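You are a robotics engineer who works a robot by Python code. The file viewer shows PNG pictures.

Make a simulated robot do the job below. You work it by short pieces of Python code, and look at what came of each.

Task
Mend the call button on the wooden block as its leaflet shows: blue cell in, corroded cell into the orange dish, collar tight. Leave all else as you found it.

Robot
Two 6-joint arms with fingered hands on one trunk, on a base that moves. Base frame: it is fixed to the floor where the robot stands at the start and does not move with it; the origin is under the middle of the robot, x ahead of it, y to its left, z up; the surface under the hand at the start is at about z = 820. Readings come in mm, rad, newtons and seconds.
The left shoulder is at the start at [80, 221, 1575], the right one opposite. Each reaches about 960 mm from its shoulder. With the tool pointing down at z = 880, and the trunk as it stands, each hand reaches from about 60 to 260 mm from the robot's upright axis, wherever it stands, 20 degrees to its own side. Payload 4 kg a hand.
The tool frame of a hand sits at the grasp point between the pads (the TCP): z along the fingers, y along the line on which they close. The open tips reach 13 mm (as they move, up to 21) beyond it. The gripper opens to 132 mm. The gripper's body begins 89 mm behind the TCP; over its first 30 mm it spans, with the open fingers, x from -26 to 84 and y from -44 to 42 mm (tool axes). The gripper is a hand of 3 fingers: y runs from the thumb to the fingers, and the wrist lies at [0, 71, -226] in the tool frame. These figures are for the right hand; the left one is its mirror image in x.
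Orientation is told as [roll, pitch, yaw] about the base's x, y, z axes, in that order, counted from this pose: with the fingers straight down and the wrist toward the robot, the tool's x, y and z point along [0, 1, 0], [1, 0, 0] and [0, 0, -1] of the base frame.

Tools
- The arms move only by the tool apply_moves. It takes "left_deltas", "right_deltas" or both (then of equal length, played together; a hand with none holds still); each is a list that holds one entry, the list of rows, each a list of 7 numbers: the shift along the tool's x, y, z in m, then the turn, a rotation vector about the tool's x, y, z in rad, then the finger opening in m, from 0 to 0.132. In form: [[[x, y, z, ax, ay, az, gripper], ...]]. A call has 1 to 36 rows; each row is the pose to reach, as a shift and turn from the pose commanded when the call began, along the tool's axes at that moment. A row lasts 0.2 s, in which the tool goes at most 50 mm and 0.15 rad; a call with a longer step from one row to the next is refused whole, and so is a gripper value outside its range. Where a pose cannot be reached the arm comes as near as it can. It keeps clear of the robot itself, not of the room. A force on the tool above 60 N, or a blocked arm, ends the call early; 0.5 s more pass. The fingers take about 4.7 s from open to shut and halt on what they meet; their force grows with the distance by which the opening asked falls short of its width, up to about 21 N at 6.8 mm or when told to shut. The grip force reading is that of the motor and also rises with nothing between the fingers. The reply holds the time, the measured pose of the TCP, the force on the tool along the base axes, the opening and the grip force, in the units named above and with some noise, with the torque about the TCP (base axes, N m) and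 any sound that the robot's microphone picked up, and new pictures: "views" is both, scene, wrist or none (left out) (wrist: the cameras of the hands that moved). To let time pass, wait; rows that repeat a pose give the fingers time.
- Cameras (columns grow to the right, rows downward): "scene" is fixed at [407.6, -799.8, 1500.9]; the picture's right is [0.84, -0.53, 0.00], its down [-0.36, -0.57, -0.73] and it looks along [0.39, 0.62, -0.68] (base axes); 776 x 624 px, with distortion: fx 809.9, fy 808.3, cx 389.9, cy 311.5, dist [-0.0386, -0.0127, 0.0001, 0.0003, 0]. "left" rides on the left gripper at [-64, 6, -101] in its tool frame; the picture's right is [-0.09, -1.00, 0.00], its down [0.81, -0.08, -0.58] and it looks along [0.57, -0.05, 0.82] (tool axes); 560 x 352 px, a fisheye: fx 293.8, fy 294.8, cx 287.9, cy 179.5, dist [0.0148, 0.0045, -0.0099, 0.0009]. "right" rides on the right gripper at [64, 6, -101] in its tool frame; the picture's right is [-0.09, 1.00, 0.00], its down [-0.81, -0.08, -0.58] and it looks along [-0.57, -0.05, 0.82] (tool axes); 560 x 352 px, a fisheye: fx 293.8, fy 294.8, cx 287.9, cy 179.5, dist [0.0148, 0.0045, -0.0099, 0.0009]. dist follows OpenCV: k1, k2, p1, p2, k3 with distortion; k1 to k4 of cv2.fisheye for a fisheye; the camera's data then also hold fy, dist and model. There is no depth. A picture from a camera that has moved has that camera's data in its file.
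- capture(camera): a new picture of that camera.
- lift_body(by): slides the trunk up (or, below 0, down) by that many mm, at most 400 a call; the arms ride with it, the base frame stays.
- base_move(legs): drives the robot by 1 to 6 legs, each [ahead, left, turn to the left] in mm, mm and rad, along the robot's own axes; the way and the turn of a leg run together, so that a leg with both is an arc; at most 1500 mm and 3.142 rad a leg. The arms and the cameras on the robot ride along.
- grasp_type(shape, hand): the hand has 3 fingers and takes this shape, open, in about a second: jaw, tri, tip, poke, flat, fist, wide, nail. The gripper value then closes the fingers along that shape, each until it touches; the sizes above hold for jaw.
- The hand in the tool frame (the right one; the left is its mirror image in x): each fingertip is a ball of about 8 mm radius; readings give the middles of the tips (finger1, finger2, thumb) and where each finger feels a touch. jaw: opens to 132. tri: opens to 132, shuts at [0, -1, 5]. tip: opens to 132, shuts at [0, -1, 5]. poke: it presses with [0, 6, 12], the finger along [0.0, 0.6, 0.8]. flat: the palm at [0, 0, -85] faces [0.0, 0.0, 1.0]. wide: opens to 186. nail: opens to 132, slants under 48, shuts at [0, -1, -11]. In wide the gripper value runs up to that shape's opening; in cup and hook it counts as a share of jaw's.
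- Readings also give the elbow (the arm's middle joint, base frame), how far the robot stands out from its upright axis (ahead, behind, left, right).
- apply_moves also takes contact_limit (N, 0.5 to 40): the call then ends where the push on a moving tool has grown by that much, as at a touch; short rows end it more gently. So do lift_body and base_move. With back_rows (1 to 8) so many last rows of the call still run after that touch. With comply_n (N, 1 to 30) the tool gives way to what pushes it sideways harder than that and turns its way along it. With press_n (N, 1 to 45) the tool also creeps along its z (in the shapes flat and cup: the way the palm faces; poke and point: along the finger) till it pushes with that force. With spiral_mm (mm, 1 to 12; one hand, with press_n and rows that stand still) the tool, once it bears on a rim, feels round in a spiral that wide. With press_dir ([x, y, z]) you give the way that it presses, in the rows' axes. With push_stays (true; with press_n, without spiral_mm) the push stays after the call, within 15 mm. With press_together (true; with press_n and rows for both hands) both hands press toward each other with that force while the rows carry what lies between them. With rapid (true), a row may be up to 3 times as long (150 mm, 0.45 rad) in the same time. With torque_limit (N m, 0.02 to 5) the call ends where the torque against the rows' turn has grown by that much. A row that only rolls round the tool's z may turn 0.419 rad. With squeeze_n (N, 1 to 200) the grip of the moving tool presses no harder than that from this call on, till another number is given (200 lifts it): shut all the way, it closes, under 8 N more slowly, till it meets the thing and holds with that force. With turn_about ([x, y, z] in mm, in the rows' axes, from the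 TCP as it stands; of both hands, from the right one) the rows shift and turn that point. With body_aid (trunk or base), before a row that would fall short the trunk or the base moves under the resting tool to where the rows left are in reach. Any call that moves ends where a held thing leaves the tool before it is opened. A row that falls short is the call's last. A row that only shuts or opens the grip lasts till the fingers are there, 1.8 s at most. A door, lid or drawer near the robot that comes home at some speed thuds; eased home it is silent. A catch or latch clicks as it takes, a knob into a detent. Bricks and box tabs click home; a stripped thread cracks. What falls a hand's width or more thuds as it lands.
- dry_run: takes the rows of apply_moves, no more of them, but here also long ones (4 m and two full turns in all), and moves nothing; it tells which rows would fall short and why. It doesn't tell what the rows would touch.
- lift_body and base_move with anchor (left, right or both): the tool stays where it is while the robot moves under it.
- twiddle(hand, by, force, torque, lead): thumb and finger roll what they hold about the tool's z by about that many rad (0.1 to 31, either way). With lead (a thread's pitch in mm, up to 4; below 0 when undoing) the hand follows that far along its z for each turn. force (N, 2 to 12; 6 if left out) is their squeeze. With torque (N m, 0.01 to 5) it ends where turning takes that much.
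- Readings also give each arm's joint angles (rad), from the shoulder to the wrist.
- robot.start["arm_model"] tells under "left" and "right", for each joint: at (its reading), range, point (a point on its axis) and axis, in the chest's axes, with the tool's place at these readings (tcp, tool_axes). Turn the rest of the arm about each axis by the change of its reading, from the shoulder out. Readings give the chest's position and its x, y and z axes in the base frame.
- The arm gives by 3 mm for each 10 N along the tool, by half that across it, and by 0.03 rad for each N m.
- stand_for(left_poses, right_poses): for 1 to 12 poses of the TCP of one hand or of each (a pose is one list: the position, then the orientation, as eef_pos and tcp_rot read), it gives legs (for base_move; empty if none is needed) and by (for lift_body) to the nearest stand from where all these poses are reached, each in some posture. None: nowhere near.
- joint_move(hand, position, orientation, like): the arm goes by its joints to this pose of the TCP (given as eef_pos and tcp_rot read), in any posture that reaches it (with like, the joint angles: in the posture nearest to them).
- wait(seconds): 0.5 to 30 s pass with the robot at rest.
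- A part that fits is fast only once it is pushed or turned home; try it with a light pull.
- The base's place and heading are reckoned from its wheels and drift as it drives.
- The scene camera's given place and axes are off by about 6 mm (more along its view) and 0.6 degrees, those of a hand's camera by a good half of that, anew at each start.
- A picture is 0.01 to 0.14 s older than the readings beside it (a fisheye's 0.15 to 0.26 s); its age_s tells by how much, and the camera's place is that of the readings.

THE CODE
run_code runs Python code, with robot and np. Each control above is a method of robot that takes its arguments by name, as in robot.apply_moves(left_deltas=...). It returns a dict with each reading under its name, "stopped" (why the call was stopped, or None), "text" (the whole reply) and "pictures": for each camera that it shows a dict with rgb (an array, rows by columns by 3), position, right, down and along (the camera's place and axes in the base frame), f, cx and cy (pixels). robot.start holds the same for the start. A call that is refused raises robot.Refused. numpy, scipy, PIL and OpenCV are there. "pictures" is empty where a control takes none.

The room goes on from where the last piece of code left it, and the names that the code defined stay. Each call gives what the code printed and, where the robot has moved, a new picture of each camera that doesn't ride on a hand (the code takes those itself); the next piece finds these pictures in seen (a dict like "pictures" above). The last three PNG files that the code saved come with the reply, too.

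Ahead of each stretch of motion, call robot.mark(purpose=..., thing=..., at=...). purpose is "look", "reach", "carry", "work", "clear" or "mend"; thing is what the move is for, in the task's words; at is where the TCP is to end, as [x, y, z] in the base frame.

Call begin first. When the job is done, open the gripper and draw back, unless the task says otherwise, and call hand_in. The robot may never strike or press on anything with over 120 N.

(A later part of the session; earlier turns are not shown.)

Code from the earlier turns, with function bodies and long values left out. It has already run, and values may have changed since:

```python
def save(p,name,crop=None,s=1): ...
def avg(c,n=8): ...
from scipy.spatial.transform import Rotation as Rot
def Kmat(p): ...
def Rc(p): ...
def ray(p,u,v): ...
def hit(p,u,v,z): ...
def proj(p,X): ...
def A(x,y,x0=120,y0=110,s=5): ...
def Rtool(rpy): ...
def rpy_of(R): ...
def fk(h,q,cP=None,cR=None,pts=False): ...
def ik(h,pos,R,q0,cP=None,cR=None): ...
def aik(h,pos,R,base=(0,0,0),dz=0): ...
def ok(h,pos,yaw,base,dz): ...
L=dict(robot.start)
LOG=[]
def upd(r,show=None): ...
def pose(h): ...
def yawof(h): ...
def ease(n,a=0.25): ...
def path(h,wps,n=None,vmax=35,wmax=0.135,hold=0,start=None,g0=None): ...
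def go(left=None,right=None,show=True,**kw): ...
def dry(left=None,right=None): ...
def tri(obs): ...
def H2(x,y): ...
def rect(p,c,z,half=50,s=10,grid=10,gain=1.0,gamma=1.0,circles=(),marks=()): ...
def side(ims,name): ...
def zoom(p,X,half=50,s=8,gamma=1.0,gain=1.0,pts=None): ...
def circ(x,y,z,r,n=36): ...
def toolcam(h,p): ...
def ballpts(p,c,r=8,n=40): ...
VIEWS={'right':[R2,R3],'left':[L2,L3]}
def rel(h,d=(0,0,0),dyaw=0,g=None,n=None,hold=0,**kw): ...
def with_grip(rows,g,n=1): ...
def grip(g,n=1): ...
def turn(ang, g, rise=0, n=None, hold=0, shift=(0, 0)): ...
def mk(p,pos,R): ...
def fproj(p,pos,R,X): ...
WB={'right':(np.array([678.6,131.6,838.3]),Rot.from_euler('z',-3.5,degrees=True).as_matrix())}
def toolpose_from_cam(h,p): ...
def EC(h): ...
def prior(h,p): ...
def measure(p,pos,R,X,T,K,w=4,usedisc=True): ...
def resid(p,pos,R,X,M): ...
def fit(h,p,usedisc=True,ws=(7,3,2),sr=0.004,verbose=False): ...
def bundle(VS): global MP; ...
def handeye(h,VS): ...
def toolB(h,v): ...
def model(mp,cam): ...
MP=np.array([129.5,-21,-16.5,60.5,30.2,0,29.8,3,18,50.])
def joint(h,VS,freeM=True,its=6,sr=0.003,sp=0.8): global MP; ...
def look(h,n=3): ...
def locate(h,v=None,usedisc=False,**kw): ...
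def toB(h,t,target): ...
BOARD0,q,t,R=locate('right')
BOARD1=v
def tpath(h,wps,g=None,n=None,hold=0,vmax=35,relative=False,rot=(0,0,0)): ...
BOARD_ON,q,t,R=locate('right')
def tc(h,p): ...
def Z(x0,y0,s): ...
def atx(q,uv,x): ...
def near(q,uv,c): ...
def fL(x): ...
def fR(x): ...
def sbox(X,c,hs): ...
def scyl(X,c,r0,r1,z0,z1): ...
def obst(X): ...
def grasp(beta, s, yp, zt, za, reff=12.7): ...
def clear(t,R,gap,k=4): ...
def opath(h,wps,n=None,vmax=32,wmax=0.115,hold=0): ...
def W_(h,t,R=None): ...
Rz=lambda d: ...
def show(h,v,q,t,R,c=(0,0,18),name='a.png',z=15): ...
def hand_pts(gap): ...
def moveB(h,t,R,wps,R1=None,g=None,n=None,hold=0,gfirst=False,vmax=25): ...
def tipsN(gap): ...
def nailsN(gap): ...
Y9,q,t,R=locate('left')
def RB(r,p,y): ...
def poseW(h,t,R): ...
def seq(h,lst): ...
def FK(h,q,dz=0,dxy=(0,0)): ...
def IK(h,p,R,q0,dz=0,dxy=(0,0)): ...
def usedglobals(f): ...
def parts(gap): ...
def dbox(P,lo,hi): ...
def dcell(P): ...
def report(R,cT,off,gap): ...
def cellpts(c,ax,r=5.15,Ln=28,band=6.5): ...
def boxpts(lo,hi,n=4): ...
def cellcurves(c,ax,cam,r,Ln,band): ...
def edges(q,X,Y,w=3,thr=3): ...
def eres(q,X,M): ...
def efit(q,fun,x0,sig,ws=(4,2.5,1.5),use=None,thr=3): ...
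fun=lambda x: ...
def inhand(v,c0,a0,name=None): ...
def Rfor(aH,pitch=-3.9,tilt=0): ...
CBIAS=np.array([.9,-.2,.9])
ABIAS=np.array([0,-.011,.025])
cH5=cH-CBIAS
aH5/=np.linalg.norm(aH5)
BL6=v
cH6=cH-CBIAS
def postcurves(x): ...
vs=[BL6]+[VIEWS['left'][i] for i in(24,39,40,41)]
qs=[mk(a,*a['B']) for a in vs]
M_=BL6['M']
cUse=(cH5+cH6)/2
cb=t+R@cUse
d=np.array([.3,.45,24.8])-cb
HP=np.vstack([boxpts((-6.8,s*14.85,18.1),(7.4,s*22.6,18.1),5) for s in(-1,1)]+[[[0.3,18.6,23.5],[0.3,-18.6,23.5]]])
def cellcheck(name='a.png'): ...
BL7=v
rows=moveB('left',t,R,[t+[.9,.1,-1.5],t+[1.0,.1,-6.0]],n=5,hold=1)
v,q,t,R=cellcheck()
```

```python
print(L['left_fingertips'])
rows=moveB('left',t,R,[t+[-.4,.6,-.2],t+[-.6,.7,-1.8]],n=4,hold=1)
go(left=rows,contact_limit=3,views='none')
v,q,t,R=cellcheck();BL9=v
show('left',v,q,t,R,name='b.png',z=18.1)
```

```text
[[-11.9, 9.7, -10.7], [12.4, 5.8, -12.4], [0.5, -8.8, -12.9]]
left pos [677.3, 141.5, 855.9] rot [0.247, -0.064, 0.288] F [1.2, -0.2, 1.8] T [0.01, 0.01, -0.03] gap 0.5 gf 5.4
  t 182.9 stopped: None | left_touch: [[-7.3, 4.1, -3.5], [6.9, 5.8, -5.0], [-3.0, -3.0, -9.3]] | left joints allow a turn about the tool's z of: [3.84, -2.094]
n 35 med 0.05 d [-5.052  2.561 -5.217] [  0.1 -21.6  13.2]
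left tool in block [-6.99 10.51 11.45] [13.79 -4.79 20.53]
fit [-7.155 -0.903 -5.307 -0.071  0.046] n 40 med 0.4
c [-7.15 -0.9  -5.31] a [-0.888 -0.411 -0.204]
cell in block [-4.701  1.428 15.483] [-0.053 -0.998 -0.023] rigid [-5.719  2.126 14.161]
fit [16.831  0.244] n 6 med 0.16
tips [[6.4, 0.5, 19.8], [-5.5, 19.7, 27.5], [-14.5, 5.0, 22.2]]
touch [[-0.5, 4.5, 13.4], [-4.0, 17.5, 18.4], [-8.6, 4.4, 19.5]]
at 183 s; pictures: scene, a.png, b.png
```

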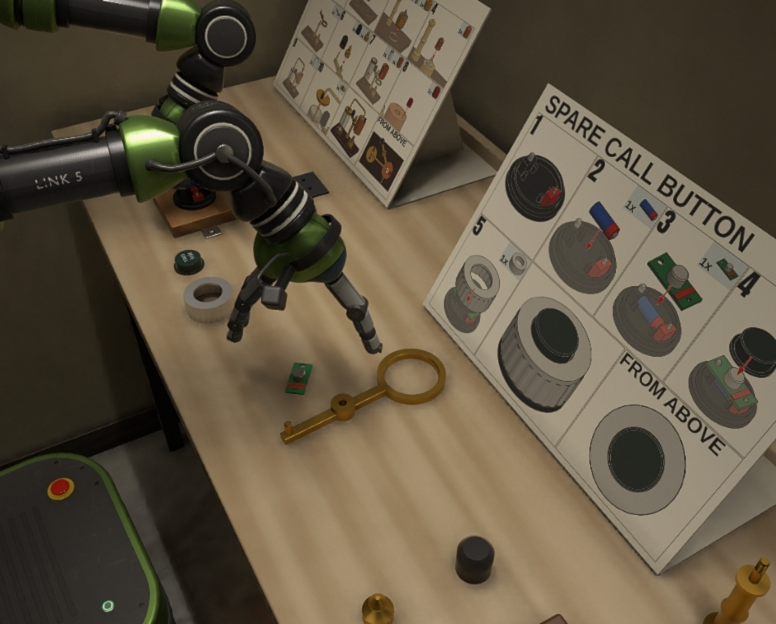

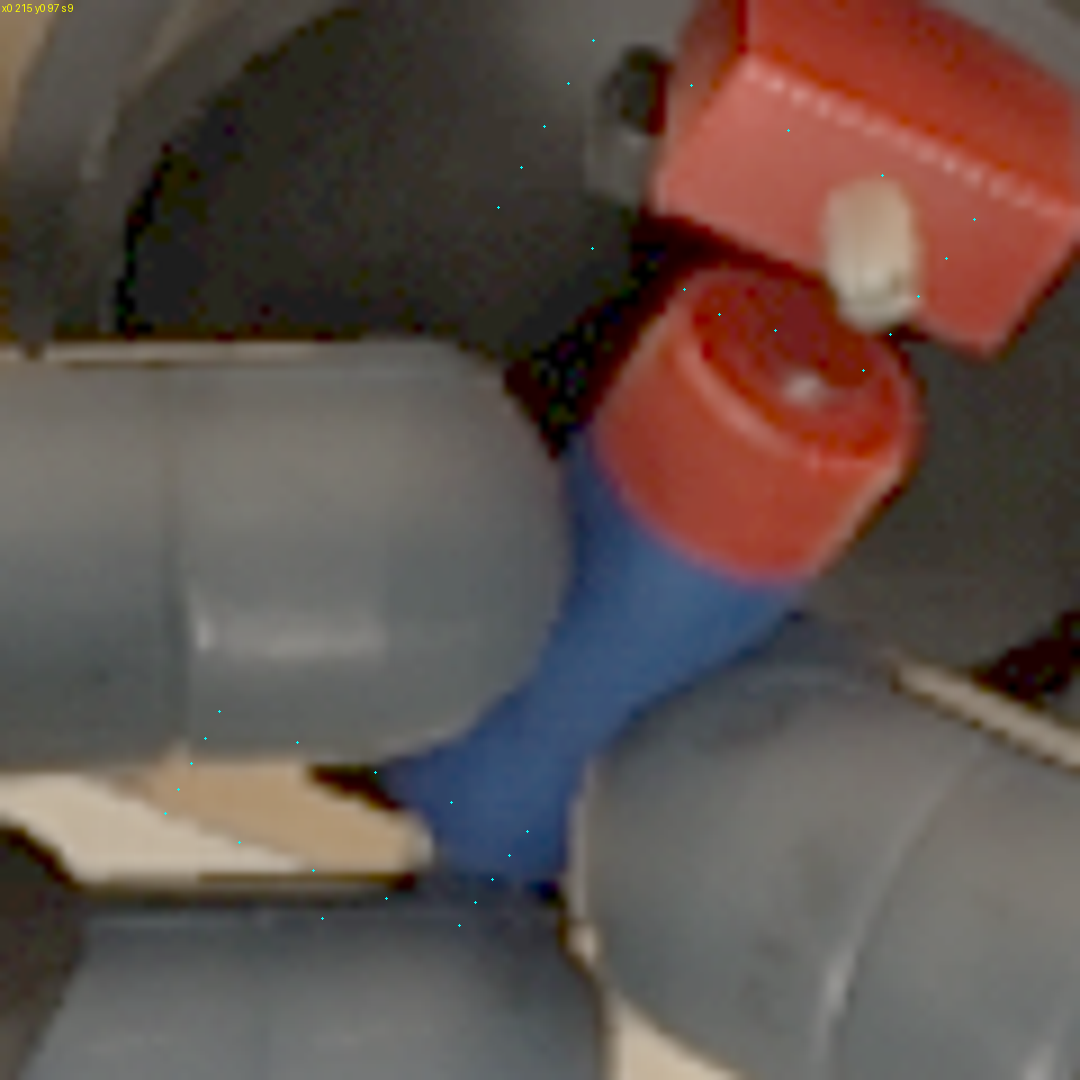

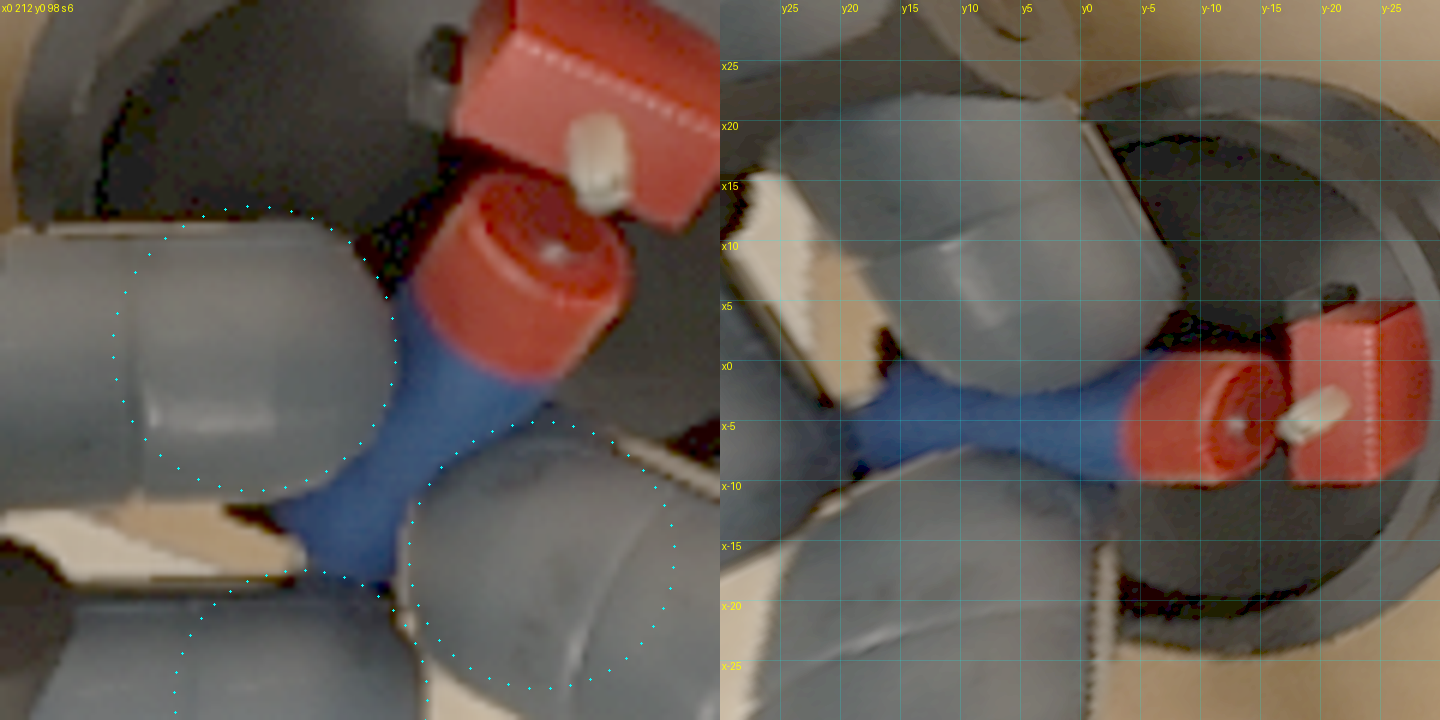

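```python
v,q,t,R=locate('left',BL9,usedisc=True,ws=(6,3,2))
c_,a_=inhand(v,cH5+CBIAS,aH5);c_=c_-CBIAS;a_=a_-ABIAS;print('cell in block',t+R@c_,R@a_,'rigid',t+R@cUse)
efit(q,lambda x:postcurves([x[0],x[0]+7.75,18.1,7.1,x[1]]),[14.85,.3],[2,2],use=lambda M,K:K>0)
show('left',v,q,t,R,name='b.png',z=18.1)
side([zoom(k,(288,162),45,7,gamma=.42,gain=1.2) for k in(BL7,BL9)],'a.png')
```

```text
n 46 med 0.28 d [ 1.558 -0.017 -0.841] [ 9.8 -1.2  6. ]
left tool in block [-1.41  8.87 17.15] [14.72 -3.88 20.05]
fit [-7.155 -0.903 -5.307 -0.071  0.046] n 40 med 0.4
c [-7.15 -0.9  -5.31] a [-0.888 -0.411 -0.204]
cell in block [ 0.892 -0.259 21.051] [-0.06  -0.999 -0.031] rigid [-0.148  0.459 19.756]
fit [15.241  0.067] n 14 med 0.09
tips [[12.1, -1.3, 25.1], [0.4, 17.9, 33.2], [-8.7, 3.4, 28.0]]
touch [[5.1, 2.8, 19.0], [1.8, 15.8, 24.1], [-2.9, 2.7, 25.2]]
at 183 s; pictures: b.png, a.png
```

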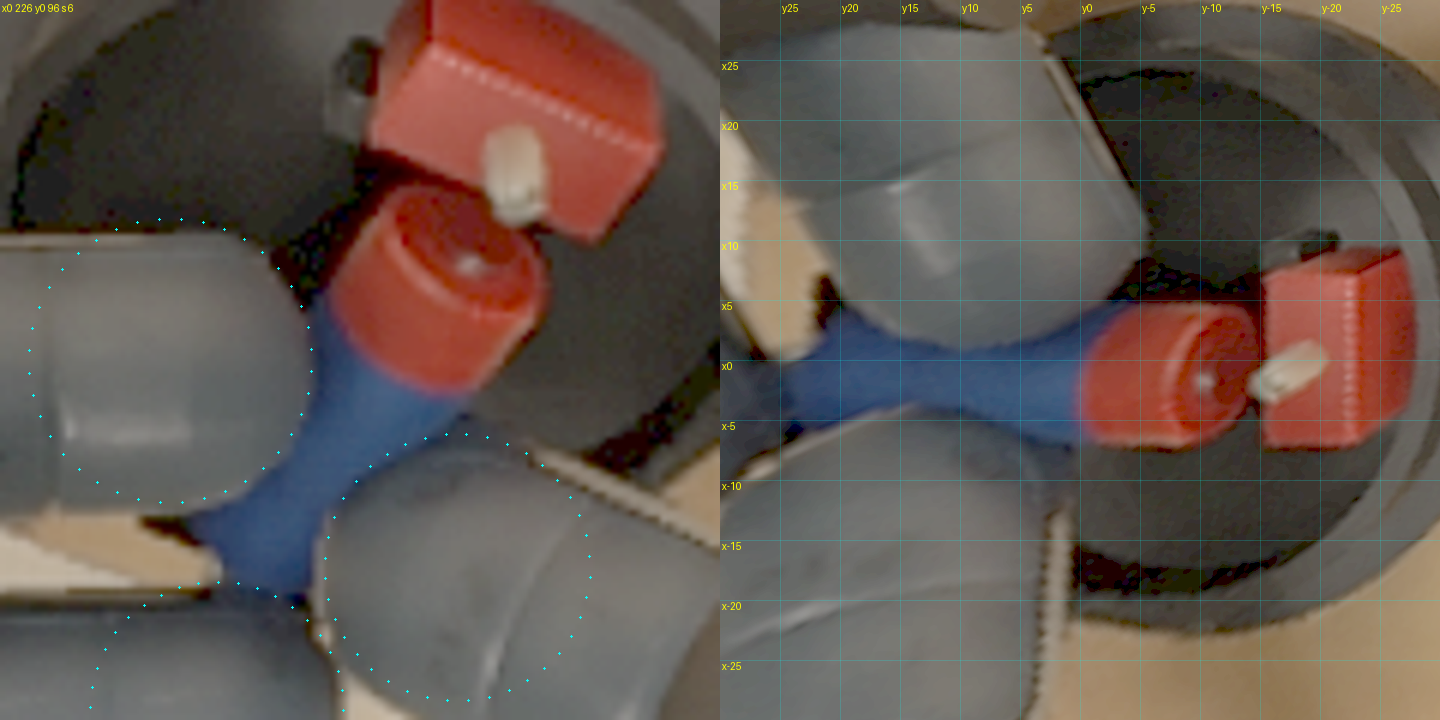

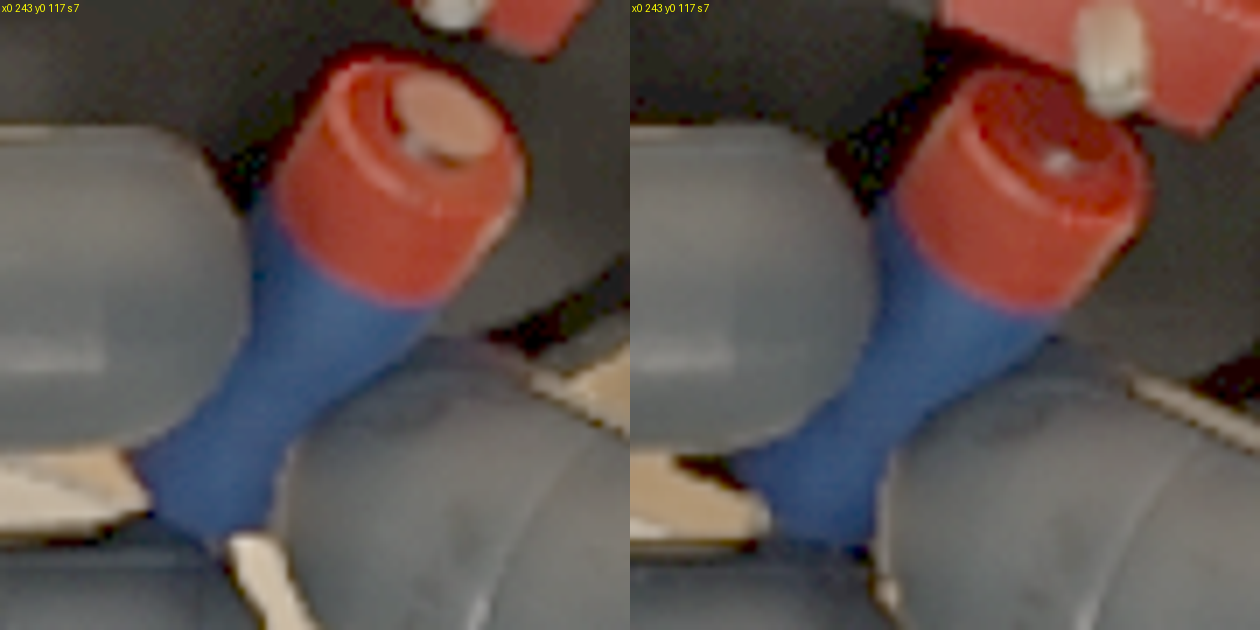

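```python
robot.mark(purpose='clear',thing='blue cell',at=[float(a) for a in W_('left',(0,9,30))])
go(left=grip(14,3),views='none')
v,q,t,R=locate('left',look('left',10),usedisc=True,ws=(6,3,2));BL10=v
XX=cellcurves(np.array([.2,.5,13.0]),np.array([0,-1.,0]),np.array(q['position']),5.18,27.5,6.6)[0]
zoom(q,(0,-3,17),60,9,gamma=.42,gain=1.2,pts=np.vstack([HP,XX])).save('a.png')
show('left',v,q,t,R,name='b.png',z=18.1)
```

```text
left pos [677.9, 141.4, 852.9] rot [0.247, -0.062, 0.287] F [-0.8, 0.5, 0.6] T [0.0, -0.01, 0.0] gap 14.5 gf 0.1
  t 184.7 stopped: None | left_mean force: [0.03, -0.25, 1.25] | right_mean force: [0.25, -0.08, 0.06] | left joints allow a turn about the tool's z of: [3.84, -2.094]
n 47 med 0.33 d [ 1.75   1.297 -0.098] [ 1.  -0.9  6.8]
left tool in block [-1.48  9.08 15.1 ] [14.19 -3.71 20.17]
tips [[17.8, 1.0, 22.1], [8.4, 22.4, 29.6], [-15.5, 0.2, 25.6]]
at 185 s; pictures: scene, a.png, b.png
```

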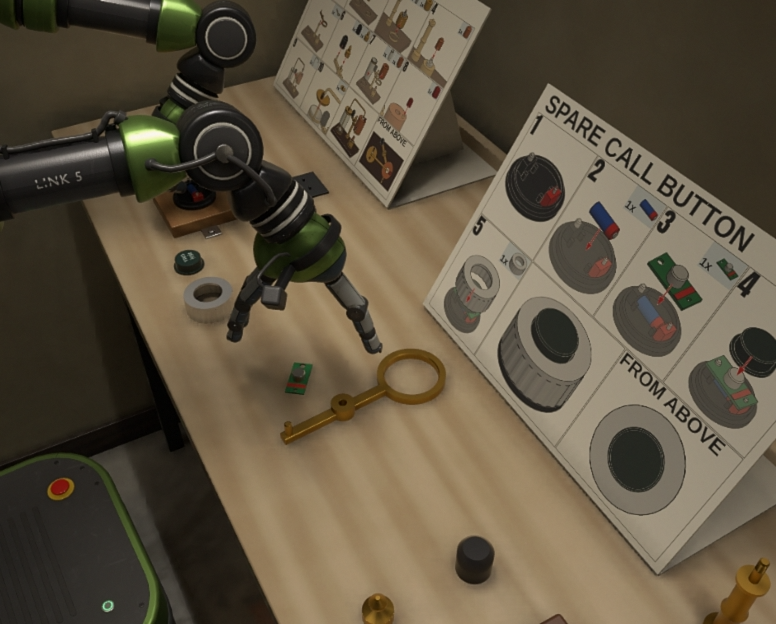

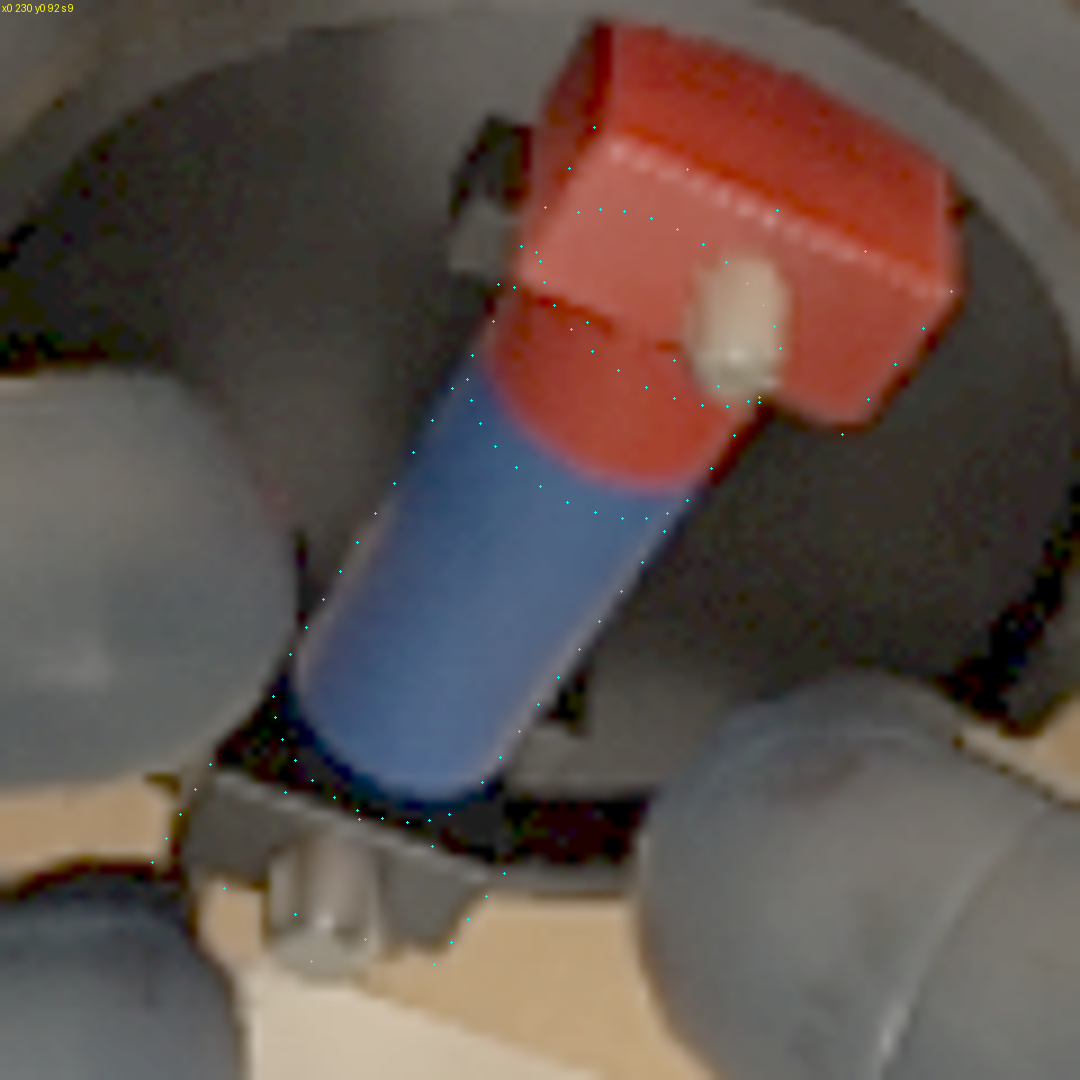

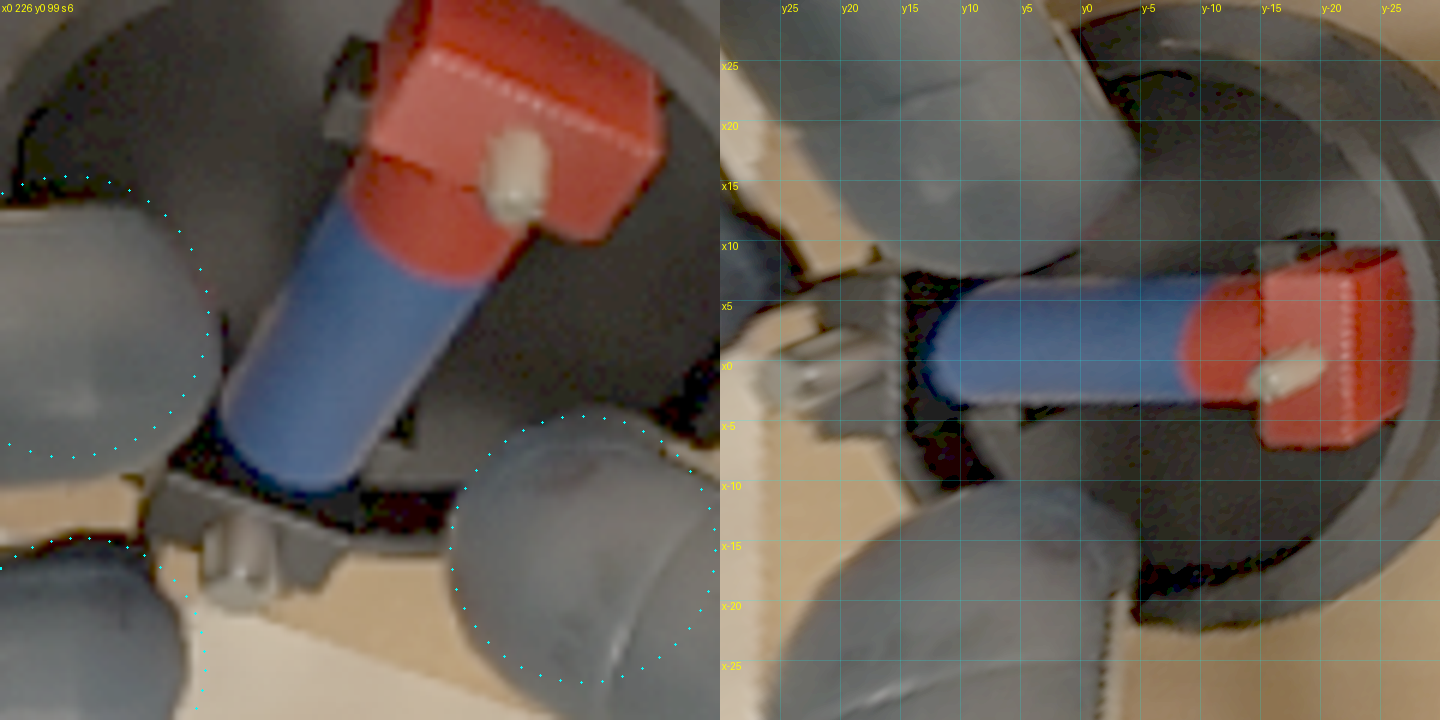

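```python
def seatfit(vv,name=None,z0=12.3):
    qq=mk(vv,*vv['B']);cam_=np.array(qq['position']);t_,R_=toolB('left',vv);tips=t_+vv['tips']@R_.T;uv=proj(qq,tips);rr=10*294/np.linalg.norm(tips-cam_,axis=1)
    xp,_=efit(qq,lambda x:postcurves([x[0],x[0]+7.75,18.1,7.1,x[1]]),[14.85,.3],[2,2],use=lambda M,K:K>0,ws=(2.5,1.5))
    fn=lambda x:cellcurves(np.array([x[0],x[1],z0]),np.array([0,-1.,0]),cam_,5.18,27.5,6.6)
    xx,M=efit(qq,fn,[.2,.5],[2,2],use=lambda M,K:((K==3)|(K<2))&(np.linalg.norm(M[:,None,1:3]-uv[None],axis=2)>rr).all(1))
    print(' cam',cam_.round(0),'y rel. posts at z0',(xx[1]+xp[0]-14.85).round(2),'slope',((-6.6-cam_[1])/(cam_[2]-17)).round(2))
for vv in[BL10]+[VIEWS['left'][i] for i in(24,39,40,41)]: seatfit(vv)
for e in LOG:
    if 'right_eef_pos' in e and 62<e['t']<96: print(e['t'],(WB['right'][1].T@(np.array(e['right_eef_pos'])-WB['right'][0])).round(1),np.degrees(e['right_tcp_rot']).round(1),e['right_finger_gap'],e['right_finger_force'],e['right_wrist_force'],e.get('right_touch'),e['right_fingertips'])
```

```text
fit [14.991  0.027] n 15 med 0.17
fit [-0.023 -0.707] n 37 med 0.25
 cam [ 26. -71.  93.] y rel. posts at z0 -0.57 slope 0.84
fit [14.469 -0.06 ] n 15 med 0.36
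fit [0.003 0.19 ] n 30 med 0.16
 cam [ 36. -40. 152.] y rel. posts at z0 -0.19 slope 0.25
fit [14.786 -0.002] n 14 med 0.18
fit [0.183 0.563] n 36 med 0.33
 cam [  2.  64. 148.] y rel. posts at z0 0.5 slope -0.53
fit [14.703  0.11 ] n 15 med 0.1
fit [0.278 0.638] n 37 med 0.37
 cam [  3.  66. 141.] y rel. posts at z0 0.49 slope -0.58
fit [14.859  0.196] n 15 med 0.17
fit [0.329 0.555] n 37 med 0.2
 cam [  3.  65. 121.] y rel. posts at z0 0.56 slope -0.69
63.1 [ 1.2 -2.3 62.2] [ -0.1  -0.2 176.1] 50.6 0.1 [0.5, -0.6, 0.3] None [[11.2, 32.7, 5.1], [-12.0, 33.4, 5.1], [-0.4, -33.5, 4.3]]
64.8 [ 0.2 -1.5 37.5] [ -0.3  -0.1 176.2] 38.1 0.2 [-0.6, -0.4, -0.1] None [[12.0, 26.7, 4.5], [-12.1, 26.8, 5.2], [-0.4, -27.4, 3.7]]
66.0 [ 0.1 -1.5 37.4] [ -0.3  -0.1 176.2] 28.5 5.8 [0.6, -0.2, 0.0] [[8.0, 16.6, 5.9], [-8.1, 16.7, 5.7], [-1.4, -15.7, 3.9]] [[11.7, 22.3, 5.5], [-12.3, 21.3, 5.5], [-0.3, -22.3, 4.1]]
68.0 [ 0.4 -0.2 58. ] [ -0.3  -0.1 176.2] 28.3 5.8 [0.4, 0.4, 0.0] [[8.3, 17.0, 6.6], [-7.6, 16.5, 5.1], [-1.6, -15.8, 4.9]] [[11.7, 22.3, 5.5], [-12.3, 21.3, 5.5], [-0.3, -22.3, 4.1]]
69.7 [ -50.  -115.4    6.2] [  0.2   0.2 176.4] 28.3 6.5 [0.3, -0.1, -0.2] [[7.4, 17.2, 6.5], [-7.6, 17.0, 6.3], [-1.2, -16.0, 5.1]] [[11.7, 22.3, 5.5], [-12.3, 21.3, 5.5], [-0.3, -22.3, 4.1]]
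71.6 [ -50.6 -114.8   -3.6] [  0.2  -0.1 176.3] 28.4 5.7 [-0.8, -0.6, 0.0] [[7.6, 16.9, 5.7], [-7.3, 16.5, 5.5], [-1.6, -15.6, 5.6]] [[11.7, 22.3, 5.5], [-12.3, 21.3, 5.5], [-0.3, -22.3, 4.1]]
72.8 [ -51.  -114.9   -3.3] [  0.2   0.1 176.3] 41.4 0.1 [-0.9, -0.2, -0.6] None [[12.5, 29.5, 5.6], [-12.8, 29.2, 5.6], [-0.2, -30.4, 4.2]]
74.9 [-0.4 -0.3 48.3] [ -0.3  -0.2 176.4] 34.5 0.1 [0.2, 0.0, -0.1] None [[12.5, 25.0, 4.9], [-12.0, 25.1, 5.6], [0.0, -26.5, 4.1]]
76.9 [ 0.5 -1.6 26. ] [ -0.3  -0.3 176.4] 29.4 0.2 [-0.3, -0.5, 1.2] [[12.9, 22.1, 14.8], None, None] [[12.0, 23.5, 5.7], [-12.3, 23.2, 4.7], [-0.2, -23.3, 3.9]]
78.2 [-0.2  0.  27. ] [ -0.3  -1.4 176.3] 22.2 4.7 [-0.6, -0.8, 0.5] [[10.1, 10.5, 6.0], [-12.3, 10.7, 4.3], [-0.2, -11.8, 4.3]] [[12.4, 17.6, 5.2], [-12.0, 18.4, 4.6], [0.9, -17.8, 2.6]]
80.0 [-1.4 -0.4 45.9] [ -0.3  -1.4 176.3] 22.1 4.5 [0.2, 0.0, 0.1] [[11.0, 11.8, 5.1], [-11.8, 11.5, 5.1], [0.0, -11.2, 5.8]] [[11.9, 17.0, 4.6], [-12.0, 18.4, 4.6], [0.9, -17.8, 2.6]]
82.7 [  49.8 -219.8   49.5] [ -0.5  -1.4 176.2] 22.1 5.5 [-0.3, 0.6, -0.1] [[11.8, 10.7, 5.2], [-12.1, 10.9, 4.9], [-0.8, -10.6, 6.1]] [[11.9, 17.0, 4.6], [-12.0, 18.4, 4.6], [0.9, -17.8, 2.6]]
83.6 [  49.9 -219.7   49.5] [ -0.3  -1.5 176.3] 22.1 5.3 [0.0, -0.5, -0.5] [[11.6, 10.8, 5.2], [-12.0, 10.9, 5.0], [-0.3, -11.0, 6.1]] [[11.9, 17.0, 4.6], [-12.0, 18.4, 4.6], [0.9, -17.8, 2.6]]
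88.0 [  49.8 -220.1   49.4] [ -0.3  -1.5 176.3] 22.2 4.9 [0.5, -0.6, -0.1] [[10.8, 11.1, 6.5], [-12.5, 12.1, 5.7], [-0.4, -10.0, 4.9]] [[11.8, 17.9, 4.5], [-12.0, 18.4, 4.6], [0.3, -16.9, 2.3]]
88.9 [  49.9 -220.1   49.4] [ -0.3  -1.5 176.3] 22.2 5.0 [-0.7, 0.0, -0.1] [[11.7, 11.6, 5.5], [-11.8, 12.0, 6.2], [0.2, -11.9, 5.6]] [[11.8, 17.9, 4.5], [-12.0, 18.4, 4.6], [0.3, -16.9, 2.3]]
95.6 [   1.  -372.4   51.3] [ -0.1  -1.7 138.5] 13.2 1.7 [-0.4, 0.7, 0.4] None [[12.3, 13.0, 4.0], [-11.4, 13.9, 5.4], [0.7, -14.1, 2.9]]
at 185 s; pictures: none, as the robot has not moved
```

```python
robot.mark(purpose='work',thing='blue cell',at=[float(a) for a in W_('left',t+[-17,-.5,2])])
go(left=moveB('left',t,R,[t+[-.5,0,5],t+[-9,-.3,7],t+[-17,-.5,5]],n=6),views='none')
v,q,t,R=locate('left',look('left',5),usedisc=True,ws=(6,3,2))
b1=t+R@np.array(L['left_fingertips'][0]);print(b1)
assert abs(b1[0])<3 and abs(b1[1])<4
go(left=moveB('left',t,R,[t+[-b1[0]*.7,0,-1.5],t+[-b1[0]*.7,0,-8]],n=7),contact_limit=7,views='none')
v,q,t,R=locate('left',look('left',8),usedisc=True,ws=(6,3,2));BL11=v
show('left',v,q,t,R,name='b.png',z=18.1)
```

```text
left pos [660.8, 141.9, 858.3] rot [0.249, -0.065, 0.287] F [0.4, -0.2, 0.7] T [-0.02, 0.01, 0.02] gap 14.1 gf 0.1
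  t 186.3 stopped: None | left joints allow a turn about the tool's z of: [0.175, -2.094]
n 62 med 0.28 d [ 2.792  0.145 -1.31 ] [ 2.1 -0.6  6.2]
left tool in block [-17.06   8.76  20.58] [14.27 -3.79 20.03]
[ 2.152  0.64  27.589]
left pos [658.8, 143.1, 855.0] rot [0.247, -0.065, 0.287] F [-0.3, -0.7, 3.4] T [-0.02, -0.08, 0.03] gap 14.2 gf 0.1
  t 188.2 stopped: stopped in row 7 (left hand): the force on the tool changed by as much as was asked; the commanded pose now lies on the row's line, as far along as the tool got | left_touch: [[-16.3, 14.7, -3.9], -, -] | left joints allow a turn about the tool's z of: [0.175, -2.094] | stopped in row 7 (left hand): the force on the tool changed by as much as was asked; the commanded pose now lies on the row's line, as far along as the tool got
n 58 med 0.23 d [ 1.142  1.007 -0.247] [ 0.7 -1.8  6.4]
left tool in block [-20.42   8.75  16.04] [14.06 -3.8  20.09]
tips [[-3.2, 0.1, 24.3], [-10.5, 22.0, 30.5], [-34.5, -0.1, 26.5]]
touch [[-0.9, -2.0, 16.8], None, None]
at 188 s; pictures: scene, b.png
```

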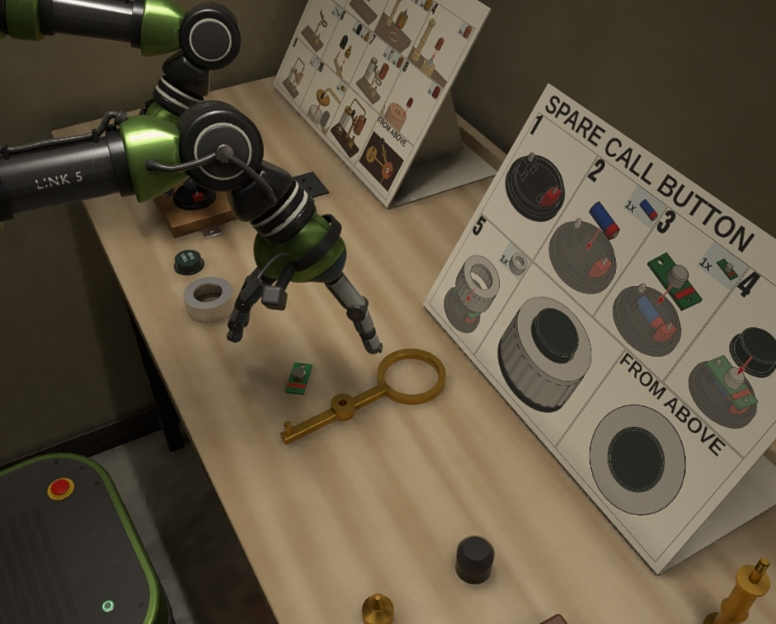

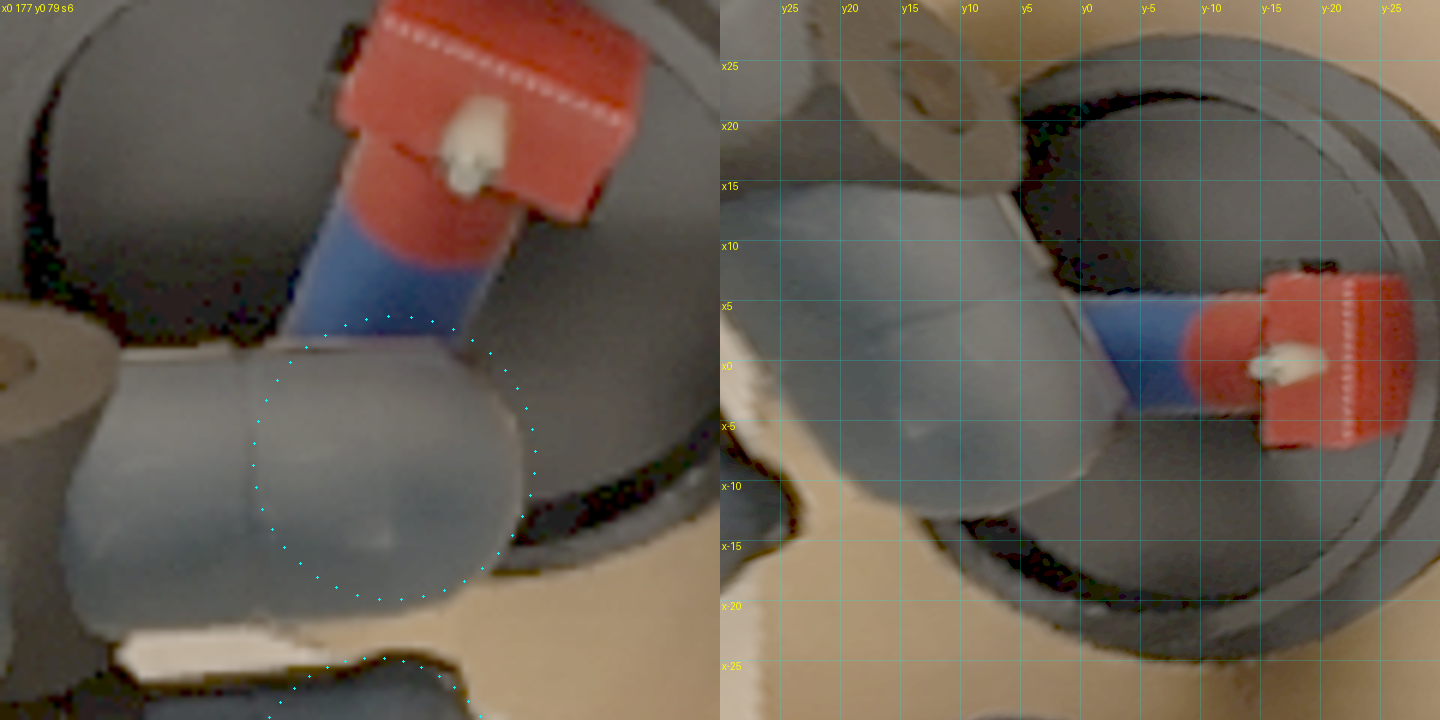

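```python
for n in ['L3','L5','L10','L12']:
    vv=globals()[n];print(n,vv.get('t'),vv.get('eef'),vv.get('rot'),vv['position'])
print([(w_['t'],w_['eef'].round(0).tolist(),np.degrees(w_['rot']).round(0).tolist()) for w_ in VIEWS['left'][:24] if 't' in w_])
RB0=look('right',10);save(RB0,'r.png',s=2)
save(VIEWS['left'][18],'l.png',s=2)
qq=mk(BOARD1,*BOARD1['B']);side([zoom(qq,(0,0,22),55,6,gamma=.45,gain=1.2),zoom(mk(BOARD_ON,*BOARD_ON['B']),(0,0,22),55,6,gamma=.45,gain=1.2)],'a.png')
```

```text
L3 None None None [ 593.5  404.7 1038. ]
L5 16.0 [620.9 346.5 934.6] [-0.002 -0.002 -2.798] [ 594.   404.6 1038.9]
L10 33.6 [621.  346.7 934.6] [-0.001 -0.001 -2.799] [ 594.   404.9 1038.8]
L12 37.7 [620.9 346.7 934.5] [-0.003 -0.002 -2.797] [ 593.9  404.9 1038.8]
[(16.0, [621.0, 346.0, 935.0], [-0.0, -0.0, -160.0]), (18.5, [621.0, 346.0, 935.0], [-0.0, 0.0, -160.0]), (21.2, [621.0, 347.0, 934.0], [-0.0, -0.0, -160.0]), (24.0, [621.0, 347.0, 935.0], [-0.0, -0.0, -160.0]), (33.6, [621.0, 347.0, 935.0], [-0.0, -0.0, -160.0]), (36.0, [621.0, 347.0, 935.0], [-0.0, -0.0, -160.0]), (37.7, [621.0, 347.0, 934.0], [-0.0, -0.0, -160.0]), (47.4, [621.0, 347.0, 935.0], [-0.0, 0.0, -160.0]), (48.6, [620.0, 346.0, 936.0], [-0.0, 0.0, -160.0]), (50.6, [621.0, 346.0, 934.0], [-0.0, -0.0, -160.0]), (52.6, [621.0, 347.0, 934.0], [-0.0, -0.0, -160.0]), (54.9, [621.0, 346.0, 934.0], [-0.0, -0.0, -160.0]), (59.4, [622.0, 346.0, 935.0], [-0.0, -0.0, -160.0]), (63.1, [621.0, 346.0, 935.0], [-0.0, 0.0, -160.0]), (66.0, [621.0, 346.0, 935.0], [-0.0, 0.0, -160.0]), (68.0, [622.0, 346.0, 935.0], [-0.0, -0.0, -160.0]), (74.9, [621.0, 346.0, 935.0], [-0.0, 0.0, -160.0]), (76.9, [621.0, 346.0, 934.0], [-0.0, -0.0, -160.0]), (78.2, [621.0, 346.0, 935.0], [-0.0, -0.0, -160.0]), (80.0, [621.0, 346.0, 935.0], [-0.0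, -0.0, -160.0]), (83.6, [621.0, 344.0, 936.0], [-0.0, 0.0, -160.0]), (88.0, [678.0, 134.0, 884.0], [-0.0, 0.0, 177.0])]
at 188 s; pictures: r.png, l.png, a.png
```

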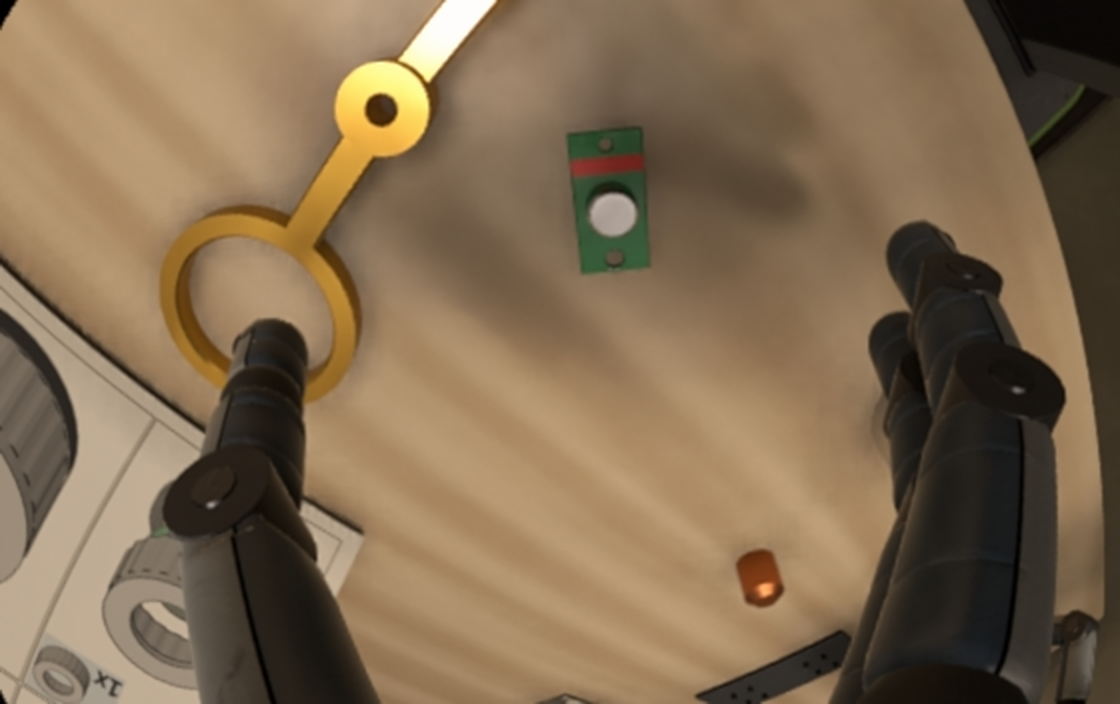

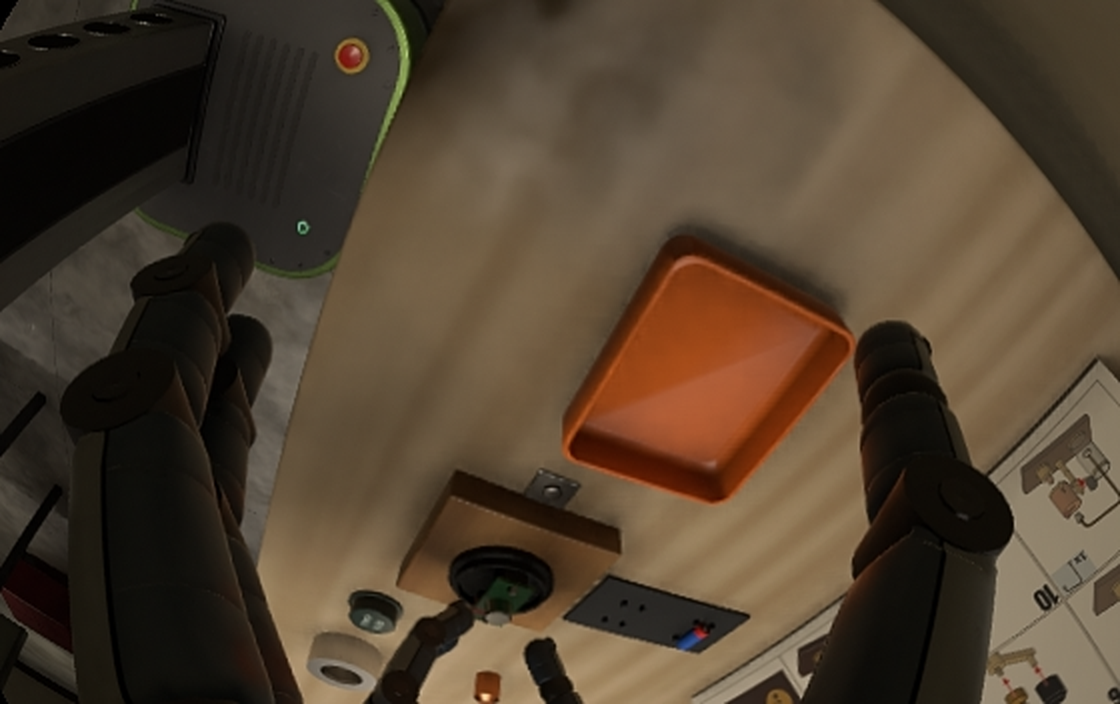

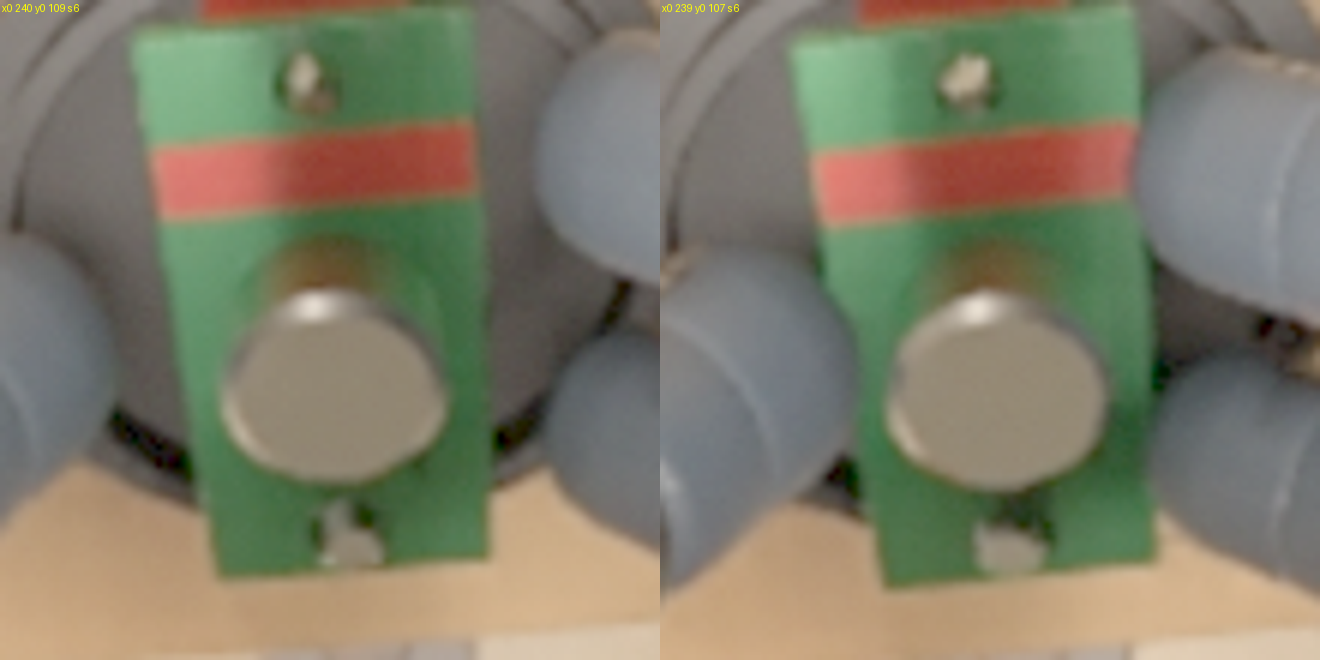

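```python
def boardcurves(c,Rm,Lh=23.,Wh=11.,s0=10.,s1=14.5,hy=18.6,r0=2.,r1=2.7,holes=False):
    # board frame: like block frame when seated; origin centre of top face; red stripe at -y
    a=np.linspace(-.88,.88,9);b=np.linspace(-.94,.94,19);O=np.ones;Zr=np.zeros
    X=[np.c_[Wh*a,-Lh*O(9),Zr(9)],np.c_[Wh*a,Lh*O(9),Zr(9)],np.c_[Wh*O(19),Lh*b,Zr(19)],np.c_[-Wh*O(19),Lh*b,Zr(19)],np.c_[Wh*a,-s0*O(9),Zr(9)],np.c_[Wh*a,-s1*O(9),Zr(9)]]
    Y=[X[0]+[.01,0,0],X[1]+[.01,0,0],X[2]+[0,.01,0],X[3]+[0,.01,0],X[4]+[.01,0,0],X[5]+[.01,0,0]]
    X[0]=X[0]+[0,0,-1.6];Y[0]=Y[0]+[0,0,-1.6]
    if holes:
        th=np.arange(16)*np.pi/8
        for y_,r_ in((-hy,r0),(hy,r1)):
            X.append(np.c_[r_*np.cos(th),y_+r_*np.sin(th),0*th]);Y.append(np.c_[r_*np.cos(th+.01),y_+r_*np.sin(th+.01),0*th])
    return c+np.vstack(X)@Rm.T,c+np.vstack(Y)@Rm.T,np.concatenate([np.full(len(k),i) for i,k in enumerate(X)])
def notballs(qq,tips,r=9.3):
    uv=proj(qq,tips);rr=r*294/np.linalg.norm(tips-np.array(qq['position']),axis=1)
    return lambda M,K:(np.linalg.norm(M[:,None,1:3]-uv[None],axis=2)>rr).all(1)
ims=[]
for vv in(BOARD0,BOARD1):
    qq=mk(vv,*vv['B']);t_,R_=toolB('right',vv)
    fn=lambda x:boardcurves(np.array([x[0],x[1],19.8]),Rz(x[2]),x[3],x[4],x[5],x[6])
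    xb,M=efit(qq,fn,[0,0,0,23,11,10,14.5],[2,2,3,2,2,2,2],use=notballs(qq,t_+vv['tips']@R_.T))
    ims.append(zoom(qq,(0,0,20),55,6,gamma=.45,gain=1.2,pts=np.vstack([boardcurves(np.array([xb[0],xb[1],19.8]),Rz(xb[2]),*xb[3:],holes=True)[0],HP[-2:]])))
side(ims,'a.png');BD=xb[3:].copy()
def wcam(h,vv):
    c_,Rr=EC(h);Rt=Rtool(vv['rot']);return mk(vv,vv['eef']+Rt@c_,Rt@Rr)
qw=wcam('right',RB0);c0=hit(qw,305,100,821.9);print(c0)
fn=lambda x:boardcurves(x[:3],Rz(x[3]),*BD)
xw,M=efit(qw,fn,[*c0,-41.5],[3,3,3,5],ws=(5,3,2,1.5))
zoom(qw,xw[:3],45,8,gamma=.6,gain=1.1,pts=boardcurves(xw[:3],Rz(xw[3]),*BD,holes=True)[0]).save('b.png')
lw=[(*W_('left',(-9,11,30),RB(14,-4,20)),14),(*W_('left',(45,40,34),RB(11,-4,-15)),14),(*W_('left',(55,110,48),RB(5,-2,-70)),50),(np.array([621,346.,935]),RB(0,0,-160),132)]
lrows=opath('left',lw,wmax=.135);print(len(lrows));dry(left=lrows)
pp,RR_=pose('left');qj=np.array(L['left_joint angles']);out=[]
for r in lrows:
    qj,e=IK('left',pp+RR_@np.array(r[:3])*1000,RR_@Rot.from_rotvec(r[3:6]).as_matrix(),qj);out.append(round(qj[5],2))
print(out)
```

```text
fit [ 0.121  0.695  0.248 23.081 11.051  9.693 15.238] n 74 med 0.22
fit [ 0.112  0.825  0.299 23.148 11.109  9.667 15.2  ] n 73 med 0.18
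[ 648.302 -234.627  821.9  ]
fit [ 649.242 -233.789  821.178  -41.235] n 73 med 0.22
29
every row is in reach
left fingertips at the last pose, as now bent (base frame): [[603.0, 352.0, 946.0], [611.0, 329.0, 946.0], [636.0, 351.0, 947.0]]
[np.float64(-1.95), np.float64(-1.97), np.float64(-1.98), np.float64(-1.98), np.float64(-1.99), np.float64(-1.98), np.float64(-1.98), np.float64(-1.98), np.float64(-1.98), np.float64(-1.97), np.float64(-1.96), np.float64(-1.93), np.float64(-1.89), np.float64(-1.84), np.float64(-1.79), np.float64(-1.73), np.float64(-1.66), np.float64(-1.6), np.float64(-1.52), np.float64(-1.45), np.float64(-1.37), np.float64(-1.3), np.float64(-1.22), np.float64(-1.15), np.float64(-1.1), np.float64(-1.06), np.float64(-1.03), np.float64(-1.02), np.float64(-1.02)]
at 188 s; pictures: scene, a.png, b.png
```

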